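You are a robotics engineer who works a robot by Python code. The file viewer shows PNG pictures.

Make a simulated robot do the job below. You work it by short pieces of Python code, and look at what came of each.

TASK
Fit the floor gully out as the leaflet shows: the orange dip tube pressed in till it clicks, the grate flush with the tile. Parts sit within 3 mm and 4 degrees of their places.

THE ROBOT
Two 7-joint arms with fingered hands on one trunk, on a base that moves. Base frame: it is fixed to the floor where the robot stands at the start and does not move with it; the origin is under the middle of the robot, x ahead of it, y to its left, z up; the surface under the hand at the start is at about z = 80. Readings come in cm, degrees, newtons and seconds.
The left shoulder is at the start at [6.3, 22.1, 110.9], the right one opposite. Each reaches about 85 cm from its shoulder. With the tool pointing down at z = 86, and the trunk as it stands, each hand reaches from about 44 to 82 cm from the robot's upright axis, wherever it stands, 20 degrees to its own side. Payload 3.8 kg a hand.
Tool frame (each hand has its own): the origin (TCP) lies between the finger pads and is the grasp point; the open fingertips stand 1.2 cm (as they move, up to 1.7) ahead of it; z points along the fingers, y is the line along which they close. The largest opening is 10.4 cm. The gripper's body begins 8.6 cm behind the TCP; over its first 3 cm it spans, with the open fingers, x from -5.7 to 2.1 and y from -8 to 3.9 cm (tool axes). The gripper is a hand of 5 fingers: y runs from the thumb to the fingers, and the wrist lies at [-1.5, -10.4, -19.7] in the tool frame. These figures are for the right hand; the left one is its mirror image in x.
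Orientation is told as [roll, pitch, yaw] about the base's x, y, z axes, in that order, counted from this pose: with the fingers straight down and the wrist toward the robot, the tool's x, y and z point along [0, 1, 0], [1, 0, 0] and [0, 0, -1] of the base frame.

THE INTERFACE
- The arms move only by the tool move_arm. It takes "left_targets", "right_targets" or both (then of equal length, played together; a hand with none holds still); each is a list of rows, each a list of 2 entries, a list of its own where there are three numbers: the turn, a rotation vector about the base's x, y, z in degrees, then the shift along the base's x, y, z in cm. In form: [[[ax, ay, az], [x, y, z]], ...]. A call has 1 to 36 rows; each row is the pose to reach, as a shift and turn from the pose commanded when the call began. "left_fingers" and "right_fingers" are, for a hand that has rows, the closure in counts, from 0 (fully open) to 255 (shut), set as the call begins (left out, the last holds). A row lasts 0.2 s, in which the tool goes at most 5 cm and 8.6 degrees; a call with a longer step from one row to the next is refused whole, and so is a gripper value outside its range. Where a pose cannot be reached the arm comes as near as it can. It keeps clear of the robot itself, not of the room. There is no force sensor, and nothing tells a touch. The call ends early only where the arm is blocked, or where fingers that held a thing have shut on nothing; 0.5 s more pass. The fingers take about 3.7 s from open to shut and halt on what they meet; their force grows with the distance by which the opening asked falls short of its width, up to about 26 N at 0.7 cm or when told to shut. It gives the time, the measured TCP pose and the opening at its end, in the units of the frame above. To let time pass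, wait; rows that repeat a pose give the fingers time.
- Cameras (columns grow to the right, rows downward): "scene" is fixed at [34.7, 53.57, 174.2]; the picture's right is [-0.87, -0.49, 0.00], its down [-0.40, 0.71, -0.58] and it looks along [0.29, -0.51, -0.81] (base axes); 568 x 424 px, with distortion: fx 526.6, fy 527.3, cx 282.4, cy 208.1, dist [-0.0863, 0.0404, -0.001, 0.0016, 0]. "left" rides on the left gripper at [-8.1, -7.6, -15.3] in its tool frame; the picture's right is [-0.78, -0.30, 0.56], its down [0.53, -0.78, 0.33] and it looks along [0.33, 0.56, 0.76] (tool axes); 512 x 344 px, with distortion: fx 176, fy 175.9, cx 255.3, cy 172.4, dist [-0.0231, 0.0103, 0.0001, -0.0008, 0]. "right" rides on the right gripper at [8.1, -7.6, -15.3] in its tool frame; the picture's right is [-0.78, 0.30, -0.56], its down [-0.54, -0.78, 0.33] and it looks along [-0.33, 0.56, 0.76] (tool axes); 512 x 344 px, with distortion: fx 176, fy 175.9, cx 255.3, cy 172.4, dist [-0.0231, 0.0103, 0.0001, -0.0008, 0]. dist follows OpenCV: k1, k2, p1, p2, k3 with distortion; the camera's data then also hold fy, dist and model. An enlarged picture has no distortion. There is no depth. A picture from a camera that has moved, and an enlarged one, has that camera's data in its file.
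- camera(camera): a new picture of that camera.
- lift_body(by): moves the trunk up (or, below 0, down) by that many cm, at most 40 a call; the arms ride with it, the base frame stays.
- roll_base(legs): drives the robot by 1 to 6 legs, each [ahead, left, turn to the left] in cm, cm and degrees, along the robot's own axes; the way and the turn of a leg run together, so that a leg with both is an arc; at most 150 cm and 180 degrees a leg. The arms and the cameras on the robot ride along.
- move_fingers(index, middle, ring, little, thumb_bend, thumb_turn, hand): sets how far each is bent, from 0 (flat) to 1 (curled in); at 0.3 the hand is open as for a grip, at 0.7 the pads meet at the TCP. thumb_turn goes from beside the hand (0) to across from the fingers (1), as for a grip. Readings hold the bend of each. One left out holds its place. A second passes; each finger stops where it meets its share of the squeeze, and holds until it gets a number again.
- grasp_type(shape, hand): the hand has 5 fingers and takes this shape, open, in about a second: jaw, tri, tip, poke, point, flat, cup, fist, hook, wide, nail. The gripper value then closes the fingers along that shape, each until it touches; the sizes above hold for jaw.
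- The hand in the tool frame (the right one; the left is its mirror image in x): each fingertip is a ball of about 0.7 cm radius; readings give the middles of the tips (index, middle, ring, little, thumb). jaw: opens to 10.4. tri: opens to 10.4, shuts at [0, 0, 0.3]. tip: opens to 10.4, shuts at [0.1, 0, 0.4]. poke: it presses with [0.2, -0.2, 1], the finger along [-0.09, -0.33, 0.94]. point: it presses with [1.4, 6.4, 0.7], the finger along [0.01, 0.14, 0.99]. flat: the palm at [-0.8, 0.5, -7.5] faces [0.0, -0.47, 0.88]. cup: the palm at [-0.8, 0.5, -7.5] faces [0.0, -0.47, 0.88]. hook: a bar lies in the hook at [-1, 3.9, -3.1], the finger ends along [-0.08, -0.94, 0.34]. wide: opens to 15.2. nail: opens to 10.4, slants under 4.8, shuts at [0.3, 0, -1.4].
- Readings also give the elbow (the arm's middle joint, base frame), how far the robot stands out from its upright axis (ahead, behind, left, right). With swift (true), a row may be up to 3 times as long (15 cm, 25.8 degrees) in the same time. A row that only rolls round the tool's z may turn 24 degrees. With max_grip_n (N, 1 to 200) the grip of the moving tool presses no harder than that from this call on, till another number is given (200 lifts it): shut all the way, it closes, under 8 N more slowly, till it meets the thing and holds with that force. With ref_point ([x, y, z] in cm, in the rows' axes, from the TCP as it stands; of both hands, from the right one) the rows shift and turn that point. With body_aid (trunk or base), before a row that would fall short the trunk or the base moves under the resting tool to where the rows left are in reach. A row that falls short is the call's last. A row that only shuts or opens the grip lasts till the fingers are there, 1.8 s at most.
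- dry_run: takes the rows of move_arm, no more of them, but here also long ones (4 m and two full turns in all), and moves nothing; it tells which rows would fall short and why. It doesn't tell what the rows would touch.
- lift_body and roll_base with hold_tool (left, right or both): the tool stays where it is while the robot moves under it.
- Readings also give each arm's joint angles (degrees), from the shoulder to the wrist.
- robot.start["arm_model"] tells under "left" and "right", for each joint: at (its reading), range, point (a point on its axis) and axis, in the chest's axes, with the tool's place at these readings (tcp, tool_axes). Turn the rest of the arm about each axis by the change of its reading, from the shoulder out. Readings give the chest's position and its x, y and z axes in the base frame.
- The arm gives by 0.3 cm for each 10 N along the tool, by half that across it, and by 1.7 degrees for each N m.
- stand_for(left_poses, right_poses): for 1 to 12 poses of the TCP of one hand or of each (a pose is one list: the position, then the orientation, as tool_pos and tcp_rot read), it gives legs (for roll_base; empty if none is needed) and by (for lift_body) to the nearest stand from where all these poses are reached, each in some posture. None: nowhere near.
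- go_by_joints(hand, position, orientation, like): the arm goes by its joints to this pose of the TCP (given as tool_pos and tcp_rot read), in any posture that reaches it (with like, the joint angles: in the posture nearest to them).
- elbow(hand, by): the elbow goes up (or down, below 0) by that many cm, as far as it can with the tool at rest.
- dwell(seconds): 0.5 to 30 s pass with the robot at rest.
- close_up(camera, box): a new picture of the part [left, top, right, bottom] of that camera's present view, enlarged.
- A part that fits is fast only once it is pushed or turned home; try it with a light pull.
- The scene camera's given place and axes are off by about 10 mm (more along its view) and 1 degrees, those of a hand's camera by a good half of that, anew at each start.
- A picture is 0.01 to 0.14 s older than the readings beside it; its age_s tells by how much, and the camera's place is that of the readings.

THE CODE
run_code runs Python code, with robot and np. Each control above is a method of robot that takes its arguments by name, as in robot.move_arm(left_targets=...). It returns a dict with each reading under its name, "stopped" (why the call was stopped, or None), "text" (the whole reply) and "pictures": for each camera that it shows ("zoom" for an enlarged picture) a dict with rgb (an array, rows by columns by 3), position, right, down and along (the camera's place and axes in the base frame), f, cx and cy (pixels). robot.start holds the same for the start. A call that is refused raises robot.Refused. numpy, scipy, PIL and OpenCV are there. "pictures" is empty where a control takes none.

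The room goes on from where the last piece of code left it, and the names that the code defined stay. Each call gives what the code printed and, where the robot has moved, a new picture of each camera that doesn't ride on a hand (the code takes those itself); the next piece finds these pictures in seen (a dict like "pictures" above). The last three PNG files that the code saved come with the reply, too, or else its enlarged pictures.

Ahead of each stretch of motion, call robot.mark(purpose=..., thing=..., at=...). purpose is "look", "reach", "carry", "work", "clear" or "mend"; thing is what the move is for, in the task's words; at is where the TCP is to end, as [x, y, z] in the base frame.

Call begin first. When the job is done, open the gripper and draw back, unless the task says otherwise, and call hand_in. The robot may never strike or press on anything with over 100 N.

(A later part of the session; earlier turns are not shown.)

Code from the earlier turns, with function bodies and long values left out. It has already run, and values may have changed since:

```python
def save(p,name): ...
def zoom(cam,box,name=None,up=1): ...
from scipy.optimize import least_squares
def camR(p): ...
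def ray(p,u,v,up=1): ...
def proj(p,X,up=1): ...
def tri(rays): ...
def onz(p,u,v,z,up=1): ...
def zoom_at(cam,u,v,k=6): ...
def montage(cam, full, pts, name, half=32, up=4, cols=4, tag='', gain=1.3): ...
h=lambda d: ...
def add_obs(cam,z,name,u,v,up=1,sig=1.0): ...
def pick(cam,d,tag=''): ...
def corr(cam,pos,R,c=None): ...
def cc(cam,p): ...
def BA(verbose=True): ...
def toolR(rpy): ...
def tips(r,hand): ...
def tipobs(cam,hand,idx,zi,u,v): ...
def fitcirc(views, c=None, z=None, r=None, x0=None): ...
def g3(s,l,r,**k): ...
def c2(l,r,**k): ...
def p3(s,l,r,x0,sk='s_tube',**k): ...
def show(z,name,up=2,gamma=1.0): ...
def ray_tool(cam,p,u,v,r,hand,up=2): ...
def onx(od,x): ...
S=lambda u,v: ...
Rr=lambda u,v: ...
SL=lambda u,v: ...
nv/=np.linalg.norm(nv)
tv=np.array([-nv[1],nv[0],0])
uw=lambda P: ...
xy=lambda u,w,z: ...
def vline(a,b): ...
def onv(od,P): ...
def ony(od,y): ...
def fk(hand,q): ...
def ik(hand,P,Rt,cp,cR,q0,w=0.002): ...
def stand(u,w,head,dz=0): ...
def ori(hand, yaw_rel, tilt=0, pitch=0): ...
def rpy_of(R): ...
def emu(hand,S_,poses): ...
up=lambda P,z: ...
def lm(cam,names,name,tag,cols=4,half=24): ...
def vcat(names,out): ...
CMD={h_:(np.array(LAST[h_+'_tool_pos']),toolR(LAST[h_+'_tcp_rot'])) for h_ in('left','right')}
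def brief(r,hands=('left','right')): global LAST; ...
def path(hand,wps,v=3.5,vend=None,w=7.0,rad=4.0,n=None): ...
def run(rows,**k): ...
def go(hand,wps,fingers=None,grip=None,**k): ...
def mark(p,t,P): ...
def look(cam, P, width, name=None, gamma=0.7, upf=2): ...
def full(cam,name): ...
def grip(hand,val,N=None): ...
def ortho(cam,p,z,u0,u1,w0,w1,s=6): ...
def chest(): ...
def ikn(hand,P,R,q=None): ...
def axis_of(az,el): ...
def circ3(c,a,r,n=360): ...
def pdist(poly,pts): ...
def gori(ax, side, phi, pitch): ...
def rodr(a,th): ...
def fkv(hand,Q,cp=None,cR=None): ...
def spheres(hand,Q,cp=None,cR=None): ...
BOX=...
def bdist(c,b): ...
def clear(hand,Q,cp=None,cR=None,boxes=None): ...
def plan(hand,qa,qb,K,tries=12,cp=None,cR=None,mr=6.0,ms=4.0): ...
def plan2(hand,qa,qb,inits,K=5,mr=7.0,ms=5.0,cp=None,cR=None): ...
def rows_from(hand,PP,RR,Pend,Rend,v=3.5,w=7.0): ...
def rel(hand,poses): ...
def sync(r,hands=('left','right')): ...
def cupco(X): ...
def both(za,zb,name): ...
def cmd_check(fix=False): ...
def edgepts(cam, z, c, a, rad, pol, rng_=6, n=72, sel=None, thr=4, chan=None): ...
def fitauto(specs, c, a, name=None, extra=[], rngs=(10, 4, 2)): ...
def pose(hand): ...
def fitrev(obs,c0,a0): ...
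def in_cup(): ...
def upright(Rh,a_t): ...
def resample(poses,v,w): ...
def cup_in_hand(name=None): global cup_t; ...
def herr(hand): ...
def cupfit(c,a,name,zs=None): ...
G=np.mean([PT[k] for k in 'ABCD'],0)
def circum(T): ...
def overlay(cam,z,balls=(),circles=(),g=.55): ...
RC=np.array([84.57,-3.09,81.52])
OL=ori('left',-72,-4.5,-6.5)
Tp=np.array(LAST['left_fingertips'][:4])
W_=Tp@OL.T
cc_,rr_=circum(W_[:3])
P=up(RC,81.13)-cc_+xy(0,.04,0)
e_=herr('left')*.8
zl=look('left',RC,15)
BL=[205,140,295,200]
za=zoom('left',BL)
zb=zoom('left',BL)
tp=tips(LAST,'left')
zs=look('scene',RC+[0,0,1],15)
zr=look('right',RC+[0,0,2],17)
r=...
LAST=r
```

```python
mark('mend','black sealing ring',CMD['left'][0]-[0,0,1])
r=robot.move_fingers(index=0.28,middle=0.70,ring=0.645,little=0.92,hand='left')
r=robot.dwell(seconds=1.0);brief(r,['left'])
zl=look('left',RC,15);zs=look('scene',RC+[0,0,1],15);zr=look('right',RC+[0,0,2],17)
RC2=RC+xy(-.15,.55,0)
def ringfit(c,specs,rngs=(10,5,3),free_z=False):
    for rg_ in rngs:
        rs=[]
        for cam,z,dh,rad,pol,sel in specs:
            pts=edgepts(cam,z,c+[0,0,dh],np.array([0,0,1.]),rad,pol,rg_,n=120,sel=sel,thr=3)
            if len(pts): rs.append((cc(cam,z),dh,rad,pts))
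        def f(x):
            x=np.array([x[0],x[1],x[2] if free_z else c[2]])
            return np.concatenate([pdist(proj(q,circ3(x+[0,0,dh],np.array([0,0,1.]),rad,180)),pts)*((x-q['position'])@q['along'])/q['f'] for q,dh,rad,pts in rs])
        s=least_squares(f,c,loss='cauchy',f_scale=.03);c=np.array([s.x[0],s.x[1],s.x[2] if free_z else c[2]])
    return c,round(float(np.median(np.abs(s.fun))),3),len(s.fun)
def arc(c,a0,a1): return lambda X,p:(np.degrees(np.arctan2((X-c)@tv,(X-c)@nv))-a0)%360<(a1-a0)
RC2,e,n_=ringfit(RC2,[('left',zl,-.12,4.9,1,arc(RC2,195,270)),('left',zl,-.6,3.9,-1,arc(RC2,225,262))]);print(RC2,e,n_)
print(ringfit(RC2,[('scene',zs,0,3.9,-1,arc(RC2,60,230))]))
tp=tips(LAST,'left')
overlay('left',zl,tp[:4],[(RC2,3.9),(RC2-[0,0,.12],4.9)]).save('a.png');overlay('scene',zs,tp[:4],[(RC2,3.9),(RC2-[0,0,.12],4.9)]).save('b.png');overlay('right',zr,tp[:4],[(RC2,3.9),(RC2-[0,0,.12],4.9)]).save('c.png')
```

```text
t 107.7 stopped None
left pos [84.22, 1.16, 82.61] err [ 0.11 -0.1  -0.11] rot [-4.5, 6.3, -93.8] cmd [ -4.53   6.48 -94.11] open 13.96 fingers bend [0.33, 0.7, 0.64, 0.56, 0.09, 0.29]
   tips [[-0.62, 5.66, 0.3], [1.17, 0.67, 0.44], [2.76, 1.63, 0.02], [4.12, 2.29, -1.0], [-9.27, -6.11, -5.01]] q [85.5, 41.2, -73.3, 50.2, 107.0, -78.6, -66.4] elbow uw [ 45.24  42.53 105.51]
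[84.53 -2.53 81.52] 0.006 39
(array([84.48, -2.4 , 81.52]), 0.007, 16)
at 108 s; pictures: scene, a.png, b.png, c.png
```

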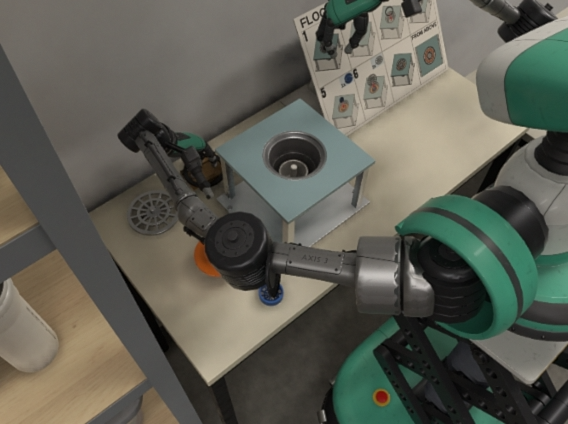

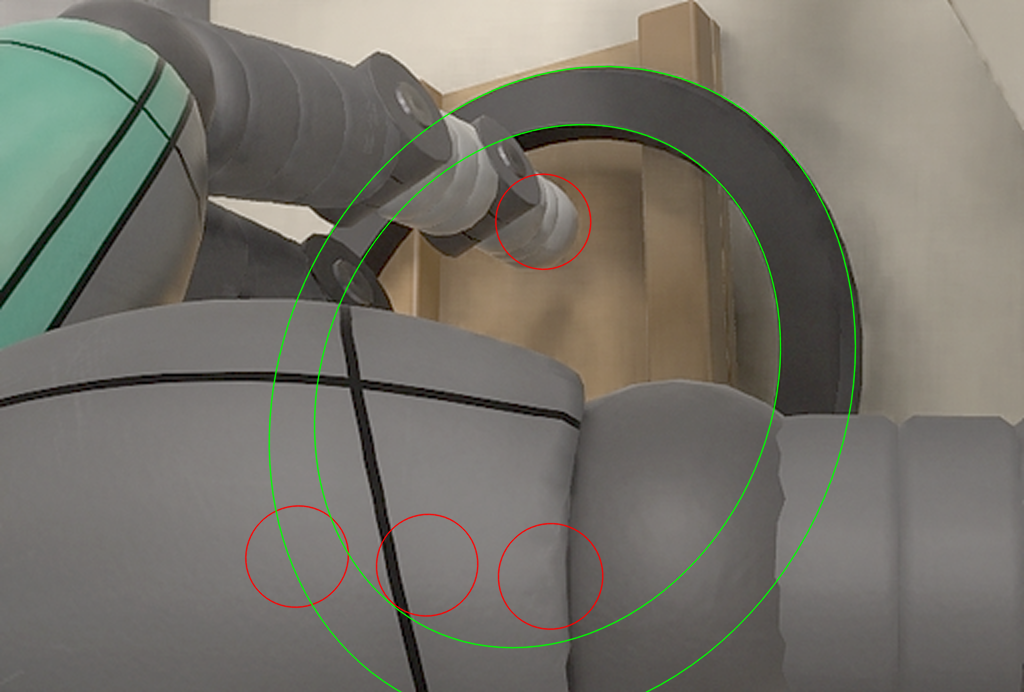

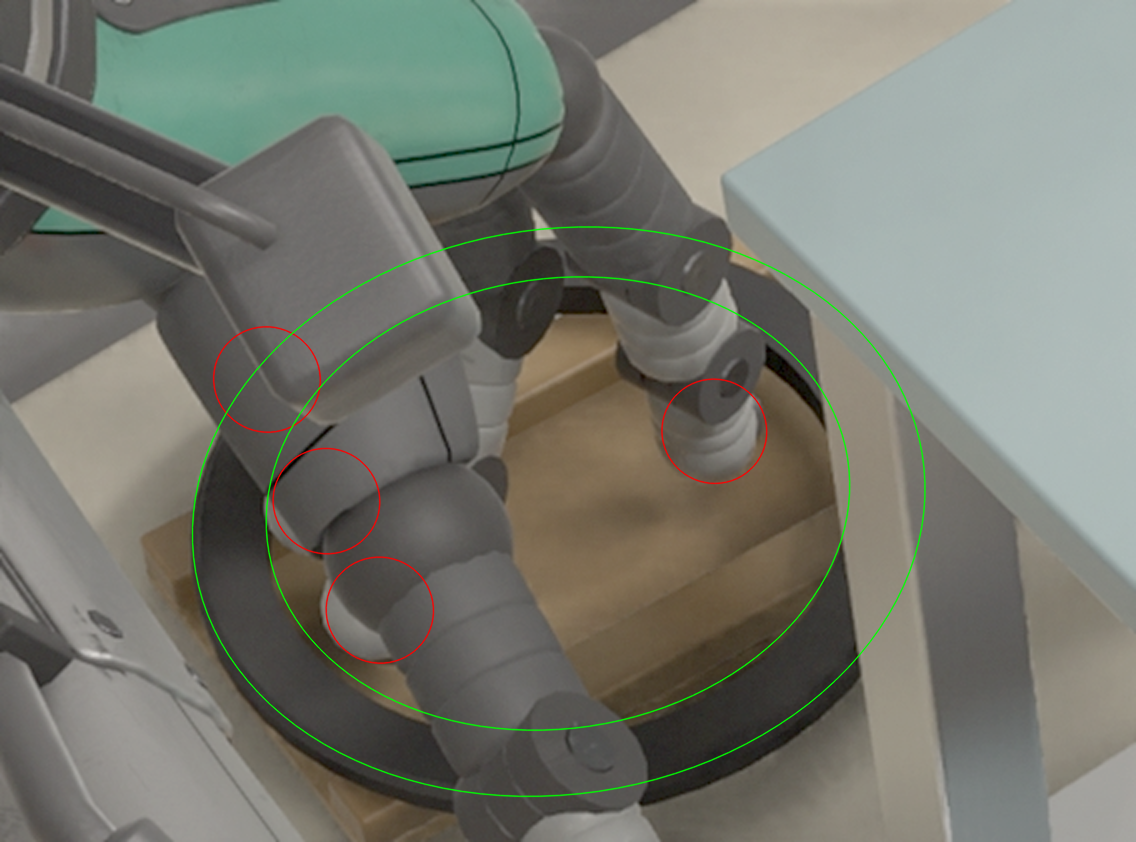

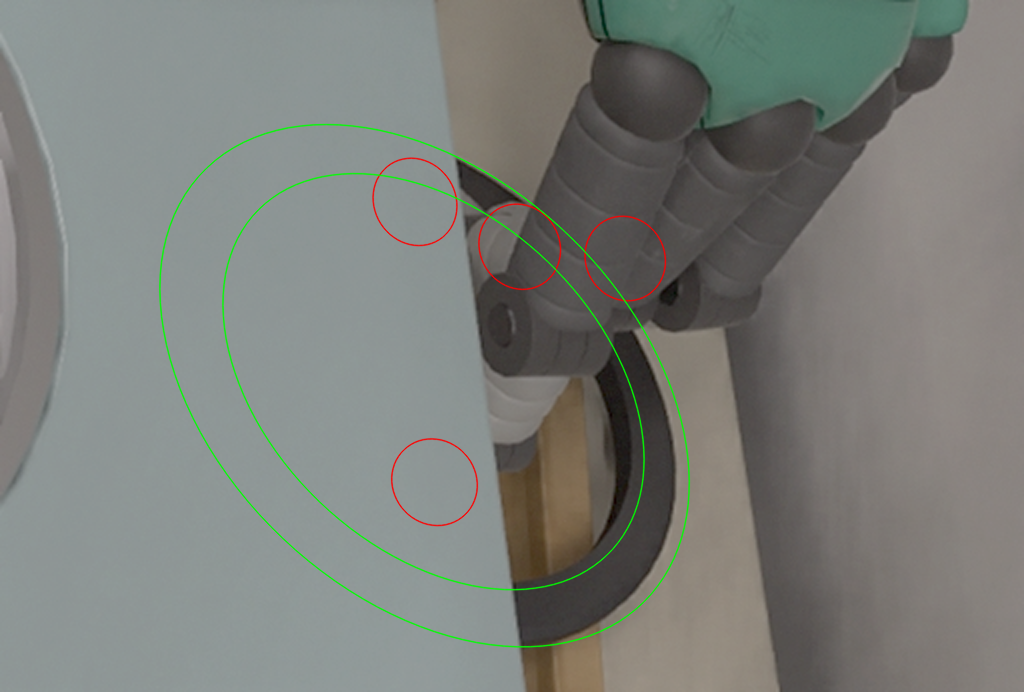

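```python
for i in range(5):
    r=robot.dwell(seconds=0.8);print(r['clock'],r['left_bend'],r['left_fingertips'])
LAST=r
```

```text
108.5 [0.35, 0.7, 0.64, 0.64, 0.09, 0.29] [[-0.56, 5.43, 0.29], [1.17, 0.67, 0.44], [2.76, 1.63, 0.02], [4.25, 1.21, -0.91], [-9.27, -6.11, -5.01]]
109.3 [0.37, 0.7, 0.64, 0.67, 0.08, 0.29] [[-0.59, 5.13, 0.31], [1.17, 0.67, 0.44], [2.76, 1.63, 0.02], [4.18, 0.94, -0.93], [-9.27, -6.11, -5.01]]
110.1 [0.38, 0.7, 0.64, 0.67, 0.08, 0.29] [[-0.57, 4.91, 0.29], [1.17, 0.67, 0.44], [2.76, 1.63, 0.02], [4.18, 0.94, -0.93], [-9.27, -6.11, -5.01]]
110.9 [0.4, 0.7, 0.64, 0.67, 0.08, 0.29] [[-0.59, 4.61, 0.24], [1.17, 0.67, 0.44], [2.76, 1.63, 0.02], [4.18, 0.94, -0.93], [-9.27, -6.11, -5.01]]
111.7 [0.41, 0.7, 0.64, 0.67, 0.08, 0.29] [[-0.68, 4.48, 0.27], [1.17, 0.67, 0.44], [2.76, 1.63, 0.02], [4.18, 0.94, -0.93], [-9.27, -6.11, -5.01]]
at 112 s; pictures: scene
```

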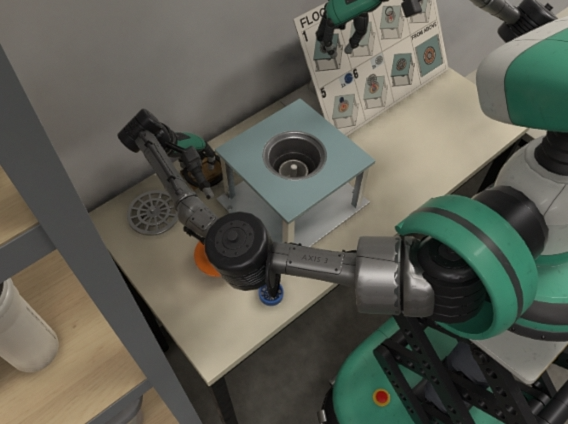

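```python
OL=ori('left',-72,-6,-5.5)
rows=rel('left',[(CMD['left'][0]+[0,0,.3],OL),(CMD['left'][0]+[0,0,.5],OL)])
run({'left':rows},max_grip_n=10)
r=robot.move_fingers(index=0.28,middle=0.70,ring=0.645,little=0.92,thumb_bend=0.1,thumb_turn=0.3,hand='left');print(r['text'])
for i in range(3):
    r=robot.dwell(seconds=0.7);print(r['clock'],r['left_bend'],r['left_fingertips'])
LAST=r
```

```text
t 112.7 stopped None
left pos [84.08, 1.19, 83.06] err [-0.03 -0.07 -0.16] rot [-5.8, 5.3, -94.0] cmd [ -6.03   5.47 -94.18] open 13.26 fingers bend [0.4, 0.7, 0.64, 0.67, 0.08, 0.29]
   tips [[-0.66, 4.48, 0.42], [1.17, 0.67, 0.44], [2.76, 1.63, 0.02], [4.07, 0.88, -0.88], [-9.27, -6.11, -5.01]] q [85.8, 40.4, -72.8, 48.2, 107.9, -80.2, -67.0] elbow uw [ 45.57  42.21 105.48]
{"left joints allow a turn about the tool's z of": [10.0, -180.0]}
clock: 114.0
left_tool_pos: [84.08, 1.19, 83.06]
left_tcp_rot: [-5.8, 5.3, -94.0]
left_opening: 14.08
left_shape: fingers
left_bend: [0.31, 0.7, 0.64, 0.7, 0.08, 0.29]
left_fingertips: [[-0.72, 5.67, 0.24], [1.17, 0.67, 0.44], [2.76, 1.63, 0.02], [4.2, 0.51, -1.0], [-9.27, -6.11, -5.01]]
left_joint angles: [85.8, 40.4, -72.8, 48.2, 107.9, -80.2, -66.9]
left_elbow: [57.91, 22.47, 105.48]
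right_tool_pos: [64.25, -25.32, 106.04]
right_tcp_rot: [-6.0, -0.2, 33.4]
right_opening: 1.38
right_shape: tri
right_bend: [0.64, 0.65, 0.95, 0.96, 0.65, 1.0]
right_fingertips: [[0.84, 1.42, 0.42], [-0.83, 1.37, 0.48], [-2.46, -0.74, -5.47], [-3.68, -0.83, -6.22], [-0.04, -1.5, 0.27]]
right_joint angles: [91.9, 31.7, -53.9, 99.8, 76.6, -85.9, 5.1]
right_elbow: [32.82, -47.31, 108.26]
trunk travel left (down, up): [-18.9, 26.7]
robot x, y, heading: [15.86, -2.64, -21.8]
stands out: [69.7, 36.4, 45.0, 43.2]
chest position: [18.13, -3.43, 111.33]
chest axes: [[0.912, -0.3652, -0.1866], [0.3717, 0.9283, -0.0001], [0.1733, -0.0693, 0.9824]]
114.7 [0.29, 0.7, 0.64, 0.72, 0.08, 0.29] [[-0.61, 5.88, 0.18], [1.17, 0.67, 0.44], [2.76, 1.63, 0.02], [3.87, 0.07, -1.2], [-9.27, -6.11, -5.01]]
115.4 [0.29, 0.7, 0.64, 0.73, 0.08, 0.29] [[-0.61, 5.88, 0.18], [1.17, 0.67, 0.44], [2.76, 1.63, 0.02], [3.75, -0.04, -1.36], [-9.27, -6.11, -5.01]]
116.1 [0.29, 0.7, 0.64, 0.76, 0.08, 0.29] [[-0.61, 5.88, 0.18], [1.17, 0.67, 0.44], [2.76, 1.63, 0.02], [3.46, -0.62, -1.74], [-9.27, -6.11, -5.01]]
at 116 s; pictures: scene
```

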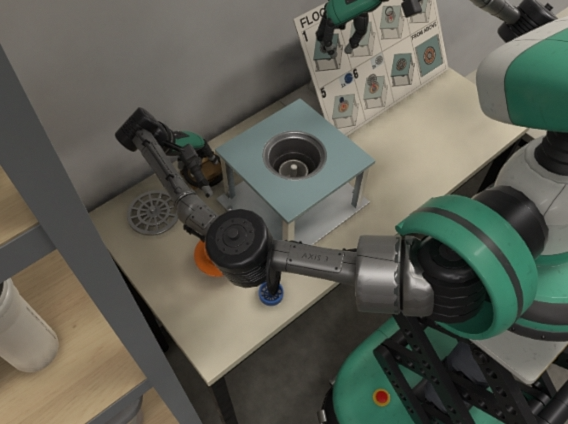

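```python
for i in range(3):
    r=robot.dwell(seconds=0.8);print(r['clock'],r['left_bend'],r['left_fingertips'])
    if r['left_bend'][3]>.9: break
LAST=r
```

```text
116.9 [0.29, 0.7, 0.64, 0.78, 0.07, 0.29] [[-0.64, 6.01, 0.18], [1.17, 0.67, 0.44], [2.76, 1.63, 0.02], [3.4, -0.99, -2.12], [-9.27, -6.11, -5.01]]
117.7 [0.29, 0.7, 0.64, 0.8, 0.07, 0.29] [[-0.64, 6.01, 0.18], [1.17, 0.67, 0.44], [2.76, 1.63, 0.02], [3.39, -1.24, -2.46], [-9.27, -6.11, -5.01]]
118.5 [0.29, 0.7, 0.64, 0.82, 0.07, 0.29] [[-0.64, 6.01, 0.18], [1.17, 0.67, 0.44], [2.76, 1.63, 0.02], [3.4, -1.4, -2.97], [-9.27, -6.11, -5.01]]
at 119 s; pictures: scene
```

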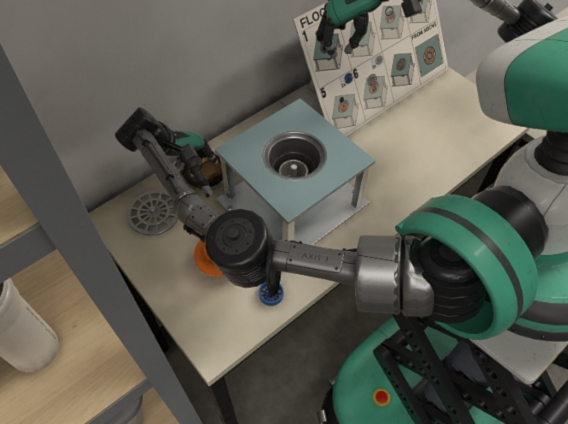

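```python
RC2=np.array([84.51,-2.49,81.52])
Tp=np.array(LAST['left_fingertips'][:3]);W_=Tp@OL.T
mid=(W_[1]+W_[2])/2;d=W_[0]-mid;d[2]=0;d/=np.linalg.norm(d)
Tf=Tp.copy();Tf[0]=[-0.66,6.8,-0.15];cf,rf=circum(Tf@OL.T);print(cf,rf,mid+d*3.05)
cen=(cf+mid+d*3.05)/2-d*.17
P=up(RC2-cen,81.12-W_[:,2].min());print((P+W_)[:,2],np.linalg.norm((P+W_-RC2)[:,:2],axis=1))
mark('mend','black sealing ring',P)
e_=np.array([0.02,-0.05,-0.12])
go('left',[(P-e_+[0,0,1.1],OL),(P-e_,OL)],v=.5,rad=.3)
tp=tips(LAST,'left');print(tp[:4,2],np.linalg.norm((tp-RC2)[:4,:2],axis=1))
r=robot.move_fingers(index=0.17,little=0.92,hand='left');brief(r,['left'])
r=robot.dwell(seconds=0.7);brief(r,['left'])
tp=tips(LAST,'left');print(circum(tp[:3]),tp[:3,2])
za=zoom('left',BL)
zl=look('left',RC,15);zs=look('scene',RC+[0,0,1],15)
overlay('left',zl,tp[:4],[(RC2,3.9),(RC2-[0,0,.12],4.9)]).save('a.png');overlay('scene',zs,tp[:4],[(RC2,3.9),(RC2-[0,0,.12],4.9)]).save('b.png')
```

```text
[ 0.07 -3.75 -0.51] 3.212753386543896 [ 0.22 -3.82 -0.54]
[81.12 81.18 81.34] [2.63 3.06 3.02]
t 120.2 stopped None
left pos [84.2, 1.24, 81.88] err [-0.05  0.04 -0.04] rot [-5.8, 5.3, -94.0] cmd [ -6.03   5.47 -94.18] open 14.23 fingers bend [0.29, 0.7, 0.64, 0.86, 0.07, 0.29]
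   tips [[-0.64, 6.01, 0.18], [1.17, 0.67, 0.44], [2.76, 1.63, 0.02], [3.11, -1.66, -3.84], [-9.27, -6.11, -5.01]] q [84.7, 39.6, -72.6, 46.9, 107.7, -79.4, -68.1] elbow uw [ 45.51  41.8  105.05]
{"left joints allow a turn about the tool's z of": [10.0, -180.0]}
[81.21 81.26 81.43 85.52] [2.58 3.13 3.03 5.81]
t 121.5 stopped None
left pos [84.21, 1.25, 81.89] err [-0.04  0.05 -0.03] rot [-5.8, 5.3, -94.0] cmd [ -6.03   5.47 -94.18] open 14.65 fingers bend [0.24, 0.7, 0.64, 0.89, 0.07, 0.29]
   tips [[-0.71, 6.71, -0.09], [1.17, 0.67, 0.44], [2.76, 1.63, 0.02], [3.07, -1.65, -4.66], [-9.27, -6.11, -5.01]] q [84.7, 39.6, -72.6, 46.9, 107.7, -79.4, -68.1] elbow uw [ 45.51  41.8  105.05]
t 122.3 stopped None
left pos [84.22, 1.24, 81.92] err [-0.03  0.04 -0.  ] rot [-5.8, 5.4, -94.0] cmd [ -6.03   5.47 -94.18] open 14.78 fingers bend [0.23, 0.69, 0.63, 0.9, 0.07, 0.29]
   tips [[-0.79, 7.0, -0.24], [1.09, 0.76, 0.35], [2.73, 1.55, 0.09], [3.13, -1.61, -4.95], [-9.27, -6.11, -5.01]] q [84.7, 39.6, -72.6, 47.0, 107.7, -79.4, -68.1] elbow uw [ 45.51  41.8  105.05]
(array([84.45, -2.75, 81.46]), np.float64(3.2927366953198174)) [81.58 81.39 81.41]
at 122 s; pictures: scene, a.png, b.png
```

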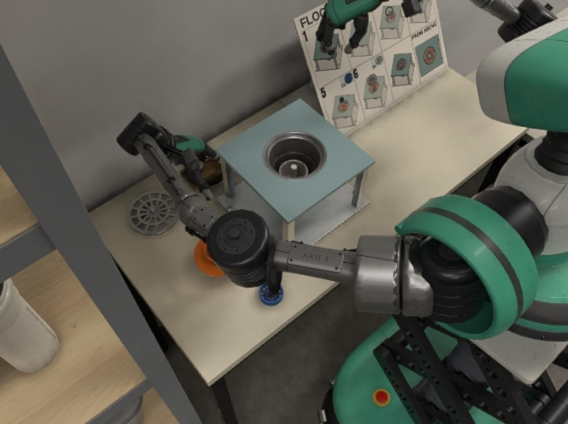

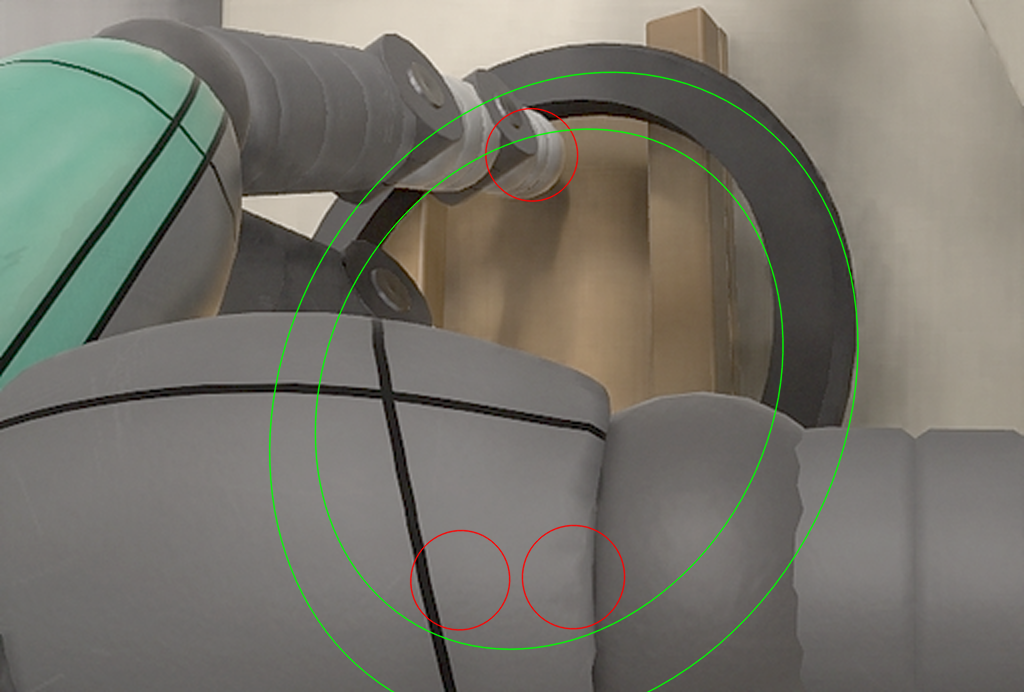

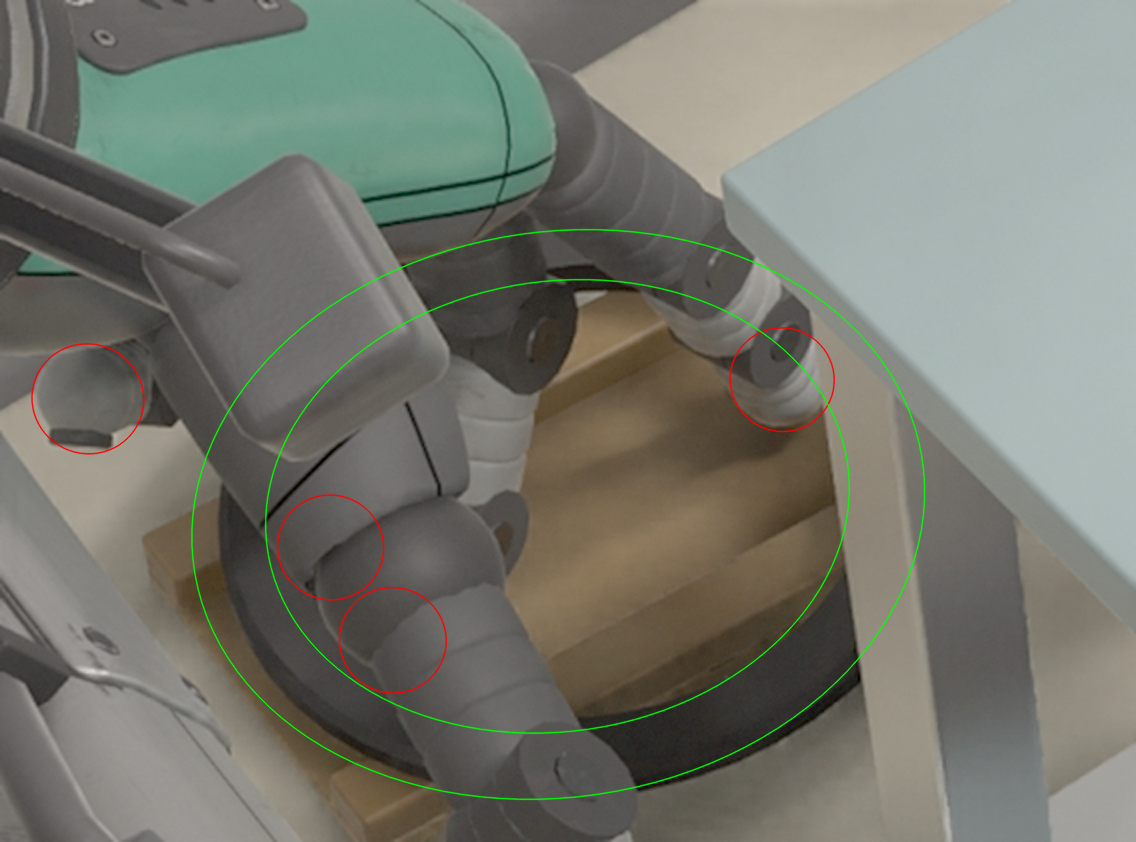

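```python
go('left',[(CMD['left'][0]-[0,0,.32],None)],v=.2)
tp=tips(LAST,'left');print(circum(tp[:3]),tp[:3,2])
za=zoom('left',BL)
mark('carry','black sealing ring',up(G,92))
go('left',[(CMD['left'][0]+[0,0,1.0],None)],v=.5)
zb=zoom('left',BL);both(za,zb,'a.png')
r=robot.dwell(seconds=2);brief(r,['left'])
zc=zoom('left',BL);both(zb,zc,'b.png')
tp=tips(LAST,'left');print(circum(tp[:3]),tp[:3,2])
zs=look('scene',RC+[0,0,1],15,'c.png',.55)
```

```text
t 123.7 stopped None
left pos [84.33, 1.2, 81.69] err [ 0.08 -0.    0.09] rot [-5.9, 5.3, -94.0] cmd [ -6.03   5.47 -94.18] open 14.73 fingers bend [0.23, 0.7, 0.64, 0.92, 0.07, 0.29]
   tips [[-0.85, 6.89, -0.15], [1.03, 0.54, 0.44], [2.61, 1.42, 0.02], [3.25, -1.52, -5.33], [-9.27, -6.11, -5.01]] q [84.5, 39.2, -72.4, 46.2, 107.7, -79.3, -68.6] elbow uw [ 45.79  41.89 104.92]
{"left joints allow a turn about the tool's z of": [10.0, -180.0]}
(array([84.3 , -2.54, 81.22]), np.float64(3.326954304561532)) [81.29 81.1  81.27]
t 125.2 stopped None
left pos [84.27, 1.33, 82.66] err [0.02 0.13 0.06] rot [-6.0, 5.5, -94.0] cmd [ -6.03   5.47 -94.18] open 14.9 fingers bend [0.2, 0.67, 0.62, 0.92, 0.07, 0.29]
   tips [[-0.84, 7.18, -0.3], [1.23, 0.99, 0.54], [2.74, 1.92, -0.04], [3.25, -1.52, -5.33], [-9.27, -6.11, -5.01]] q [85.2, 39.9, -72.2, 47.3, 107.4, -80.0, -67.6] elbow uw [ 46.04  42.09 105.13]
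{"left joints allow a turn about the tool's z of": [10.0, -180.0]}
t 127.7 stopped None
left pos [84.26, 1.33, 82.65] err [0.01 0.13 0.05] rot [-6.0, 5.5, -94.0] cmd [ -6.03   5.47 -94.18] open 14.75 fingers bend [0.22, 0.68, 0.63, 0.92, 0.06, 0.29]
   tips [[-0.79, 6.97, -0.3], [1.27, 0.95, 0.42], [2.79, 1.64, -0.02], [3.25, -1.52, -5.33], [-9.27, -6.11, -5.01]] q [85.2, 39.8, -72.2, 47.3, 107.4, -80.0, -67.6] elbow uw [ 46.04  42.09 105.13]
(array([84.67, -2.79, 82.2 ]), np.float64(3.2342999363514333)) [82.36 82.01 82.22]
at 128 s; pictures: scene, a.png, b.png, c.png
```

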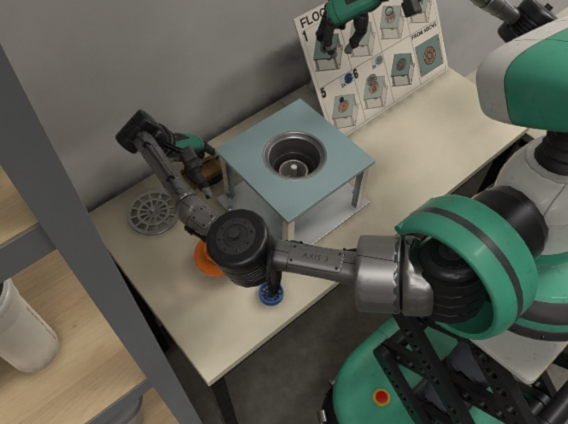

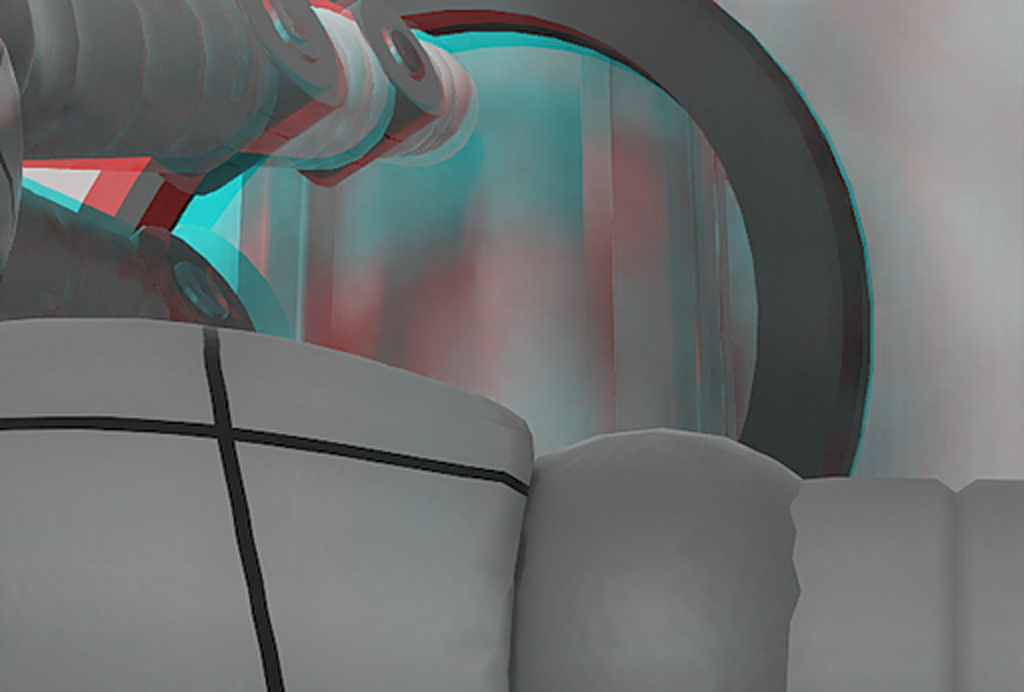

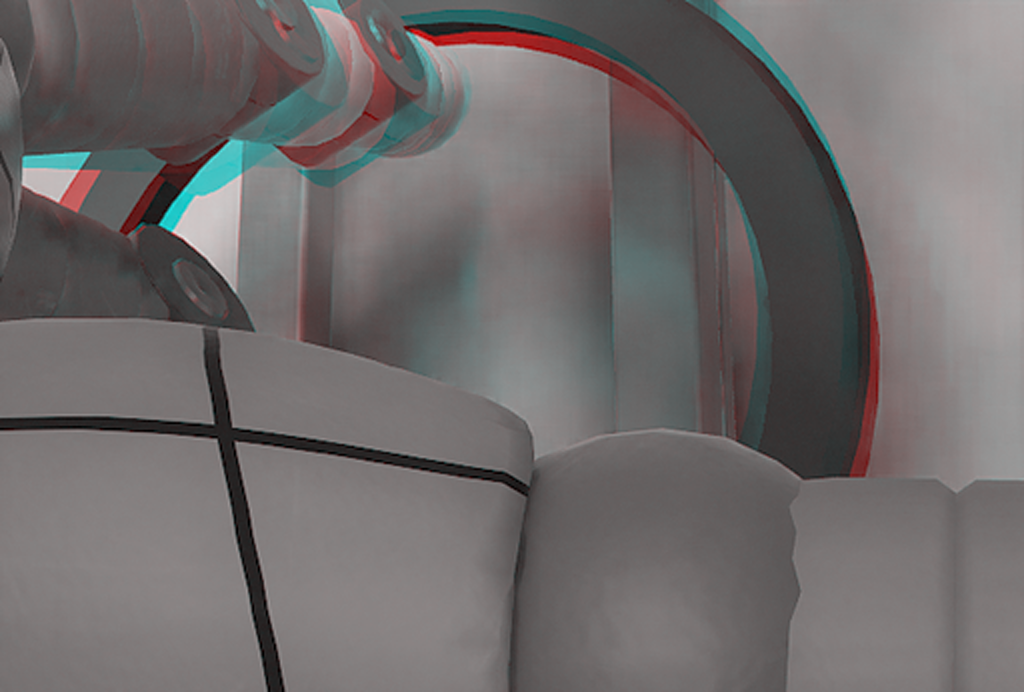

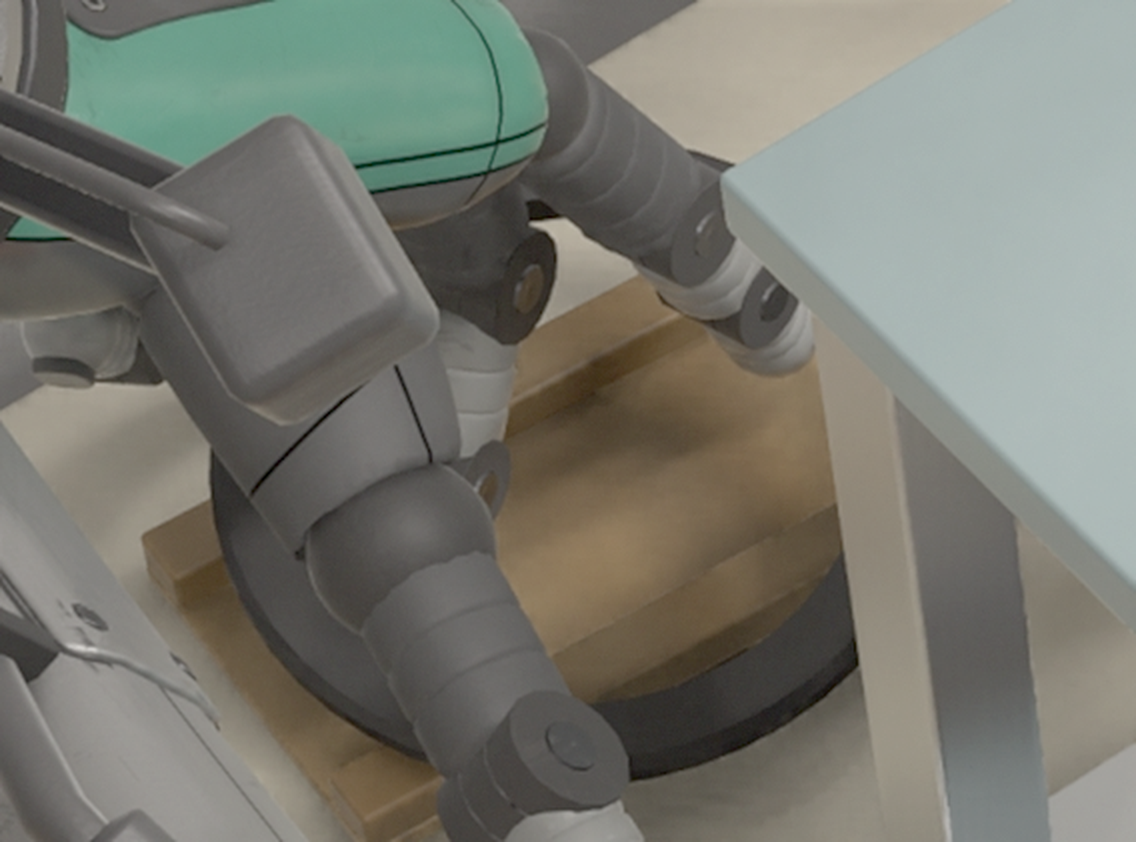

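```python
zl=look('left',RC+[0,0,1],15);zr=look('right',RC+[0,0,2],15)
show(zl,'a.png',2,.55);show(zr,'b.png',2,.55)
```

```text
at 128 s; pictures: a.png, b.png
```

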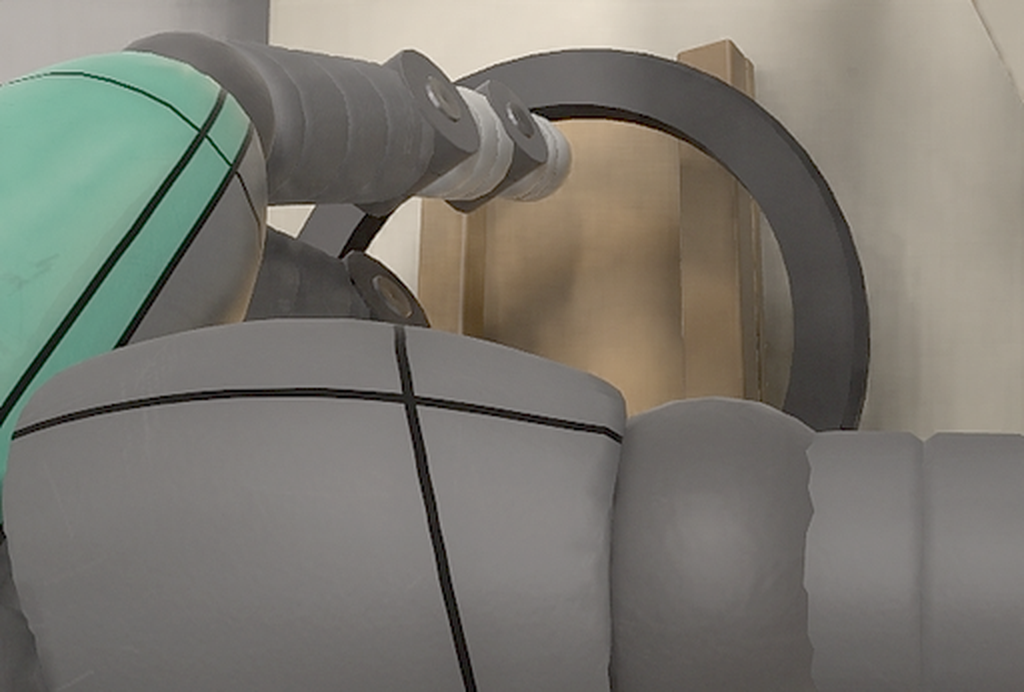

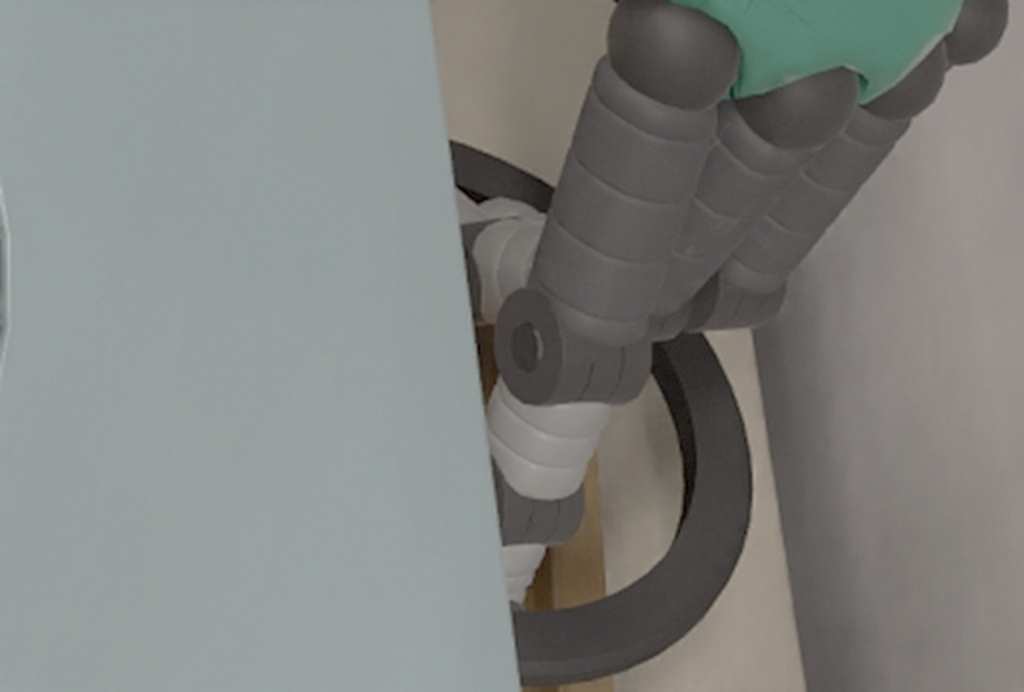

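```python
ol=[('left',zl,2,0,3.9,[(590,104),(680,127),(750,195),(795,330),(785,410),(345,245)]),('left',zl,2,-.12,4.9,[(610,48),(500,62),(305,235)]),('left',zl,2,-.3,4.9,[(870,330),(840,215)])]
os_=[('scene',zs,2,0,3.9,[(700,682),(800,612),(620,700)]),('scene',zs,2,-.2,4.9,[(211,480),(710,153)]),('scene',zs,2,-.48,4.9,[(700,766),(850,668)])]
or_=[('right',zr,2,0,3.9,[(696,470),(660,567),(570,611),(675,360)]),('right',zr,2,-.12,4.9,[(752,490),(717,355),(490,152)])]
for o_ in(ol,ol+os_,ol+os_+or_):
    c,a,e=fitrev(o_,RC2+[0,0,1],np.array([0,0,1.]));print(c,uw(a),e)
c,a,e=fitrev(ol+os_,c,a)
print('tips along axis',(tp[:3]-c)@a)
print('low edge at near rail',[round(float(X[2]),2) for X in circ3(c-a*.6,a,4.4,24) if -3.2<(X-RC)@nv<-1.8])
```

```text
[84.41 -3.08 81.99] [-0.12  0.12  0.99] 0.012
[84.38 -2.95 82.24] [-0.13  0.1   0.99] 0.011
[84.36 -2.98 82.23] [-0.13  0.08  0.99] 0.02
tips along axis [-0.13  0.15  0.11]
low edge at near rail [80.95, 81.62, 81.81]
at 128 s; pictures: none, as the robot has not moved
```

```python
mark('mend','black sealing ring',up(RC2,81.5))
go('left',[(CMD['left'][0]-[0,0,.75],None)],v=.4)
r=robot.move_fingers(index=0.33,hand='left');brief(r,['left'])
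OL=ori('left',-92,2,0)
rows=path('left',[(CMD['left'][0]+[0,0,3],None),(up(RC2,85),OL)],v=2,w=6,rad=1.5);t_=robot.dry_run(left_targets=rows+rel('left',[(up(RC2,81.5),OL)]))['text'];print(t_)
q=ikn('left',up(RC2,81.5),OL);print({k:(round(float(v.min()),1),int(v.argmin())) for k,v in clear('left',q,boxes=BOX).items() if v.min()<8})
print('thumb',uw(up(RC2,85)+OL@[-9.3,-6.1,-5]))
if t_.startswith('every') and LAST['left_bend'][0]>.27:
    run({'left':rows})
    r=robot.grasp_type(shape='tri',hand='left');brief(r,['left'])
    zl=look('left',RC+[0,0,1],19,'a.png',.55);zs=look('scene',RC+[0,0,1],19,'b.png',.55)
```

```text
t 129.9 stopped None
left pos [84.11, 1.37, 81.84] err [-0.14  0.17 -0.01] rot [-6.0, 5.5, -94.0] cmd [ -6.03   5.47 -94.18] open 14.81 fingers bend [0.22, 0.68, 0.62, 0.92, 0.06, 0.29]
   tips [[-0.79, 6.97, -0.3], [1.27, 0.95, 0.42], [2.84, 1.67, 0.06], [3.25, -1.52, -5.33], [-9.27, -6.11, -5.01]] q [84.5, 39.5, -72.1, 46.8, 107.3, -79.5, -68.2] elbow uw [ 45.72  41.87 104.72]
{"left joints allow a turn about the tool's z of": [10.0, -180.0]}
t 130.8 stopped None
left pos [84.11, 1.36, 81.83] err [-0.14  0.16 -0.02] rot [-6.0, 5.5, -94.0] cmd [ -6.03   5.47 -94.18] open 14.74 fingers bend [0.22, 0.68, 0.63, 0.92, 0.06, 0.29]
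   tips [[-0.81, 6.96, -0.2], [1.33, 0.95, 0.36], [2.93, 1.54, -0.01], [3.25, -1.52, -5.33], [-9.27, -6.11, -5.01]] q [84.5, 39.5, -72.1, 46.8, 107.3, -79.5, -68.2] elbow uw [ 45.72  41.87 104.72]
every row is in reach
left fingertips at the last pose, as now bent (base frame): [[81.0, -8.5, 81.7], [85.3, -3.9, 81.2], [86.6, -5.2, 81.6], [88.0, -2.4, 86.9], [78.3, 6.8, 86.2]]
[ 85.  31. -70.  36. 110. -85. -93.] 0.0 elbow [ 48.  38. 104.] wrist [ 81.  39. 101.]
{'table': (0.0, 7), 'stand': (2.3, 14), 'wall': (0.8, 6)}
thumb [70.24 35.22 89.67]
at 131 s; pictures: scene
```

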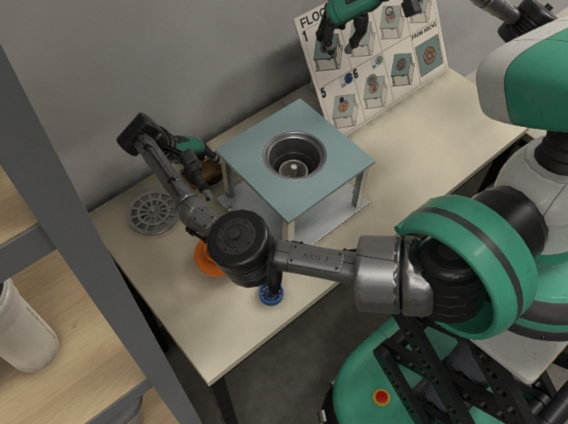

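```python
r=robot.move_fingers(index=0.28,middle=0.62,ring=0.57,hand='left');brief(r,['left'])
tp=tips(LAST,'left');print(circum(tp[:3]))
OL=ori('left',-89,3,0)
if circum(tp[:3])[1]<3.05:
    rows=path('left',[(CMD['left'][0]+[0,0,3],None),(up(RC2,85),OL)],v=2,w=6,rad=1.5)
    run({'left':rows})
    r=robot.grasp_type(shape='tri',hand='left');brief(r,['left'])
zl=look('left',RC+[0,0,1],19,'a.png',.55);zs=look('scene',RC+[0,0,1],19,'b.png',.55)
```

```text
t 131.9 stopped None
left pos [84.1, 1.36, 81.85] err [-0.15  0.16 -0.  ] rot [-6.0, 5.4, -94.0] cmd [ -6.03   5.47 -94.18] open 14.46 fingers bend [0.26, 0.62, 0.56, 0.92, 0.06, 0.29]
   tips [[-0.72, 6.41, 0.1], [1.09, 1.71, 0.38], [2.82, 2.57, 0.01], [3.25, -1.52, -5.33], [-9.27, -6.11, -5.01]] q [84.5, 39.5, -72.1, 46.8, 107.3, -79.5, -68.2] elbow uw [ 45.72  41.87 104.72]
(array([84.64, -2.96, 81.24]), np.float64(2.6251690876449176))
t 133.8 stopped None
left pos [84.5, -2.51, 84.92] err [-0.01 -0.02 -0.08] rot [3.0, 0.2, -110.6] cmd [   3.     0.  -110.6] open 14.46 fingers bend [0.26, 0.62, 0.56, 0.92, 0.06, 0.29]
   tips [[-0.72, 6.41, 0.1], [1.09, 1.71, 0.38], [2.82, 2.57, 0.01], [3.25, -1.52, -5.33], [-9.27, -6.11, -5.01]] q [85.8, 35.8, -67.8, 45.0, 108.4, -83.6, -85.0] elbow uw [ 46.82  40.25 105.34]
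{"left joints allow a turn about the tool's z of": [10.0, -210.0]}
t 134.7 stopped None
left pos [84.49, -2.47, 84.91] err [-0.02  0.02 -0.09] rot [2.8, 0.2, -110.5] cmd [   3.     0.  -110.6] open 9.86 tri bend [0.3, 0.31, 0.92, 0.95, 0.34, 0.94]
   tips [[-0.9, 5.94, 0.32], [0.88, 5.72, 0.42], [2.57, -0.83, -5.12], [3.53, -1.03, -5.97], [-0.61, -6.12, 0.13]] q [85.8, 35.9, -67.7, 44.9, 108.4, -83.6, -84.9] elbow uw [ 46.82  40.25 105.34]
at 135 s; pictures: scene, a.png, b.png
```

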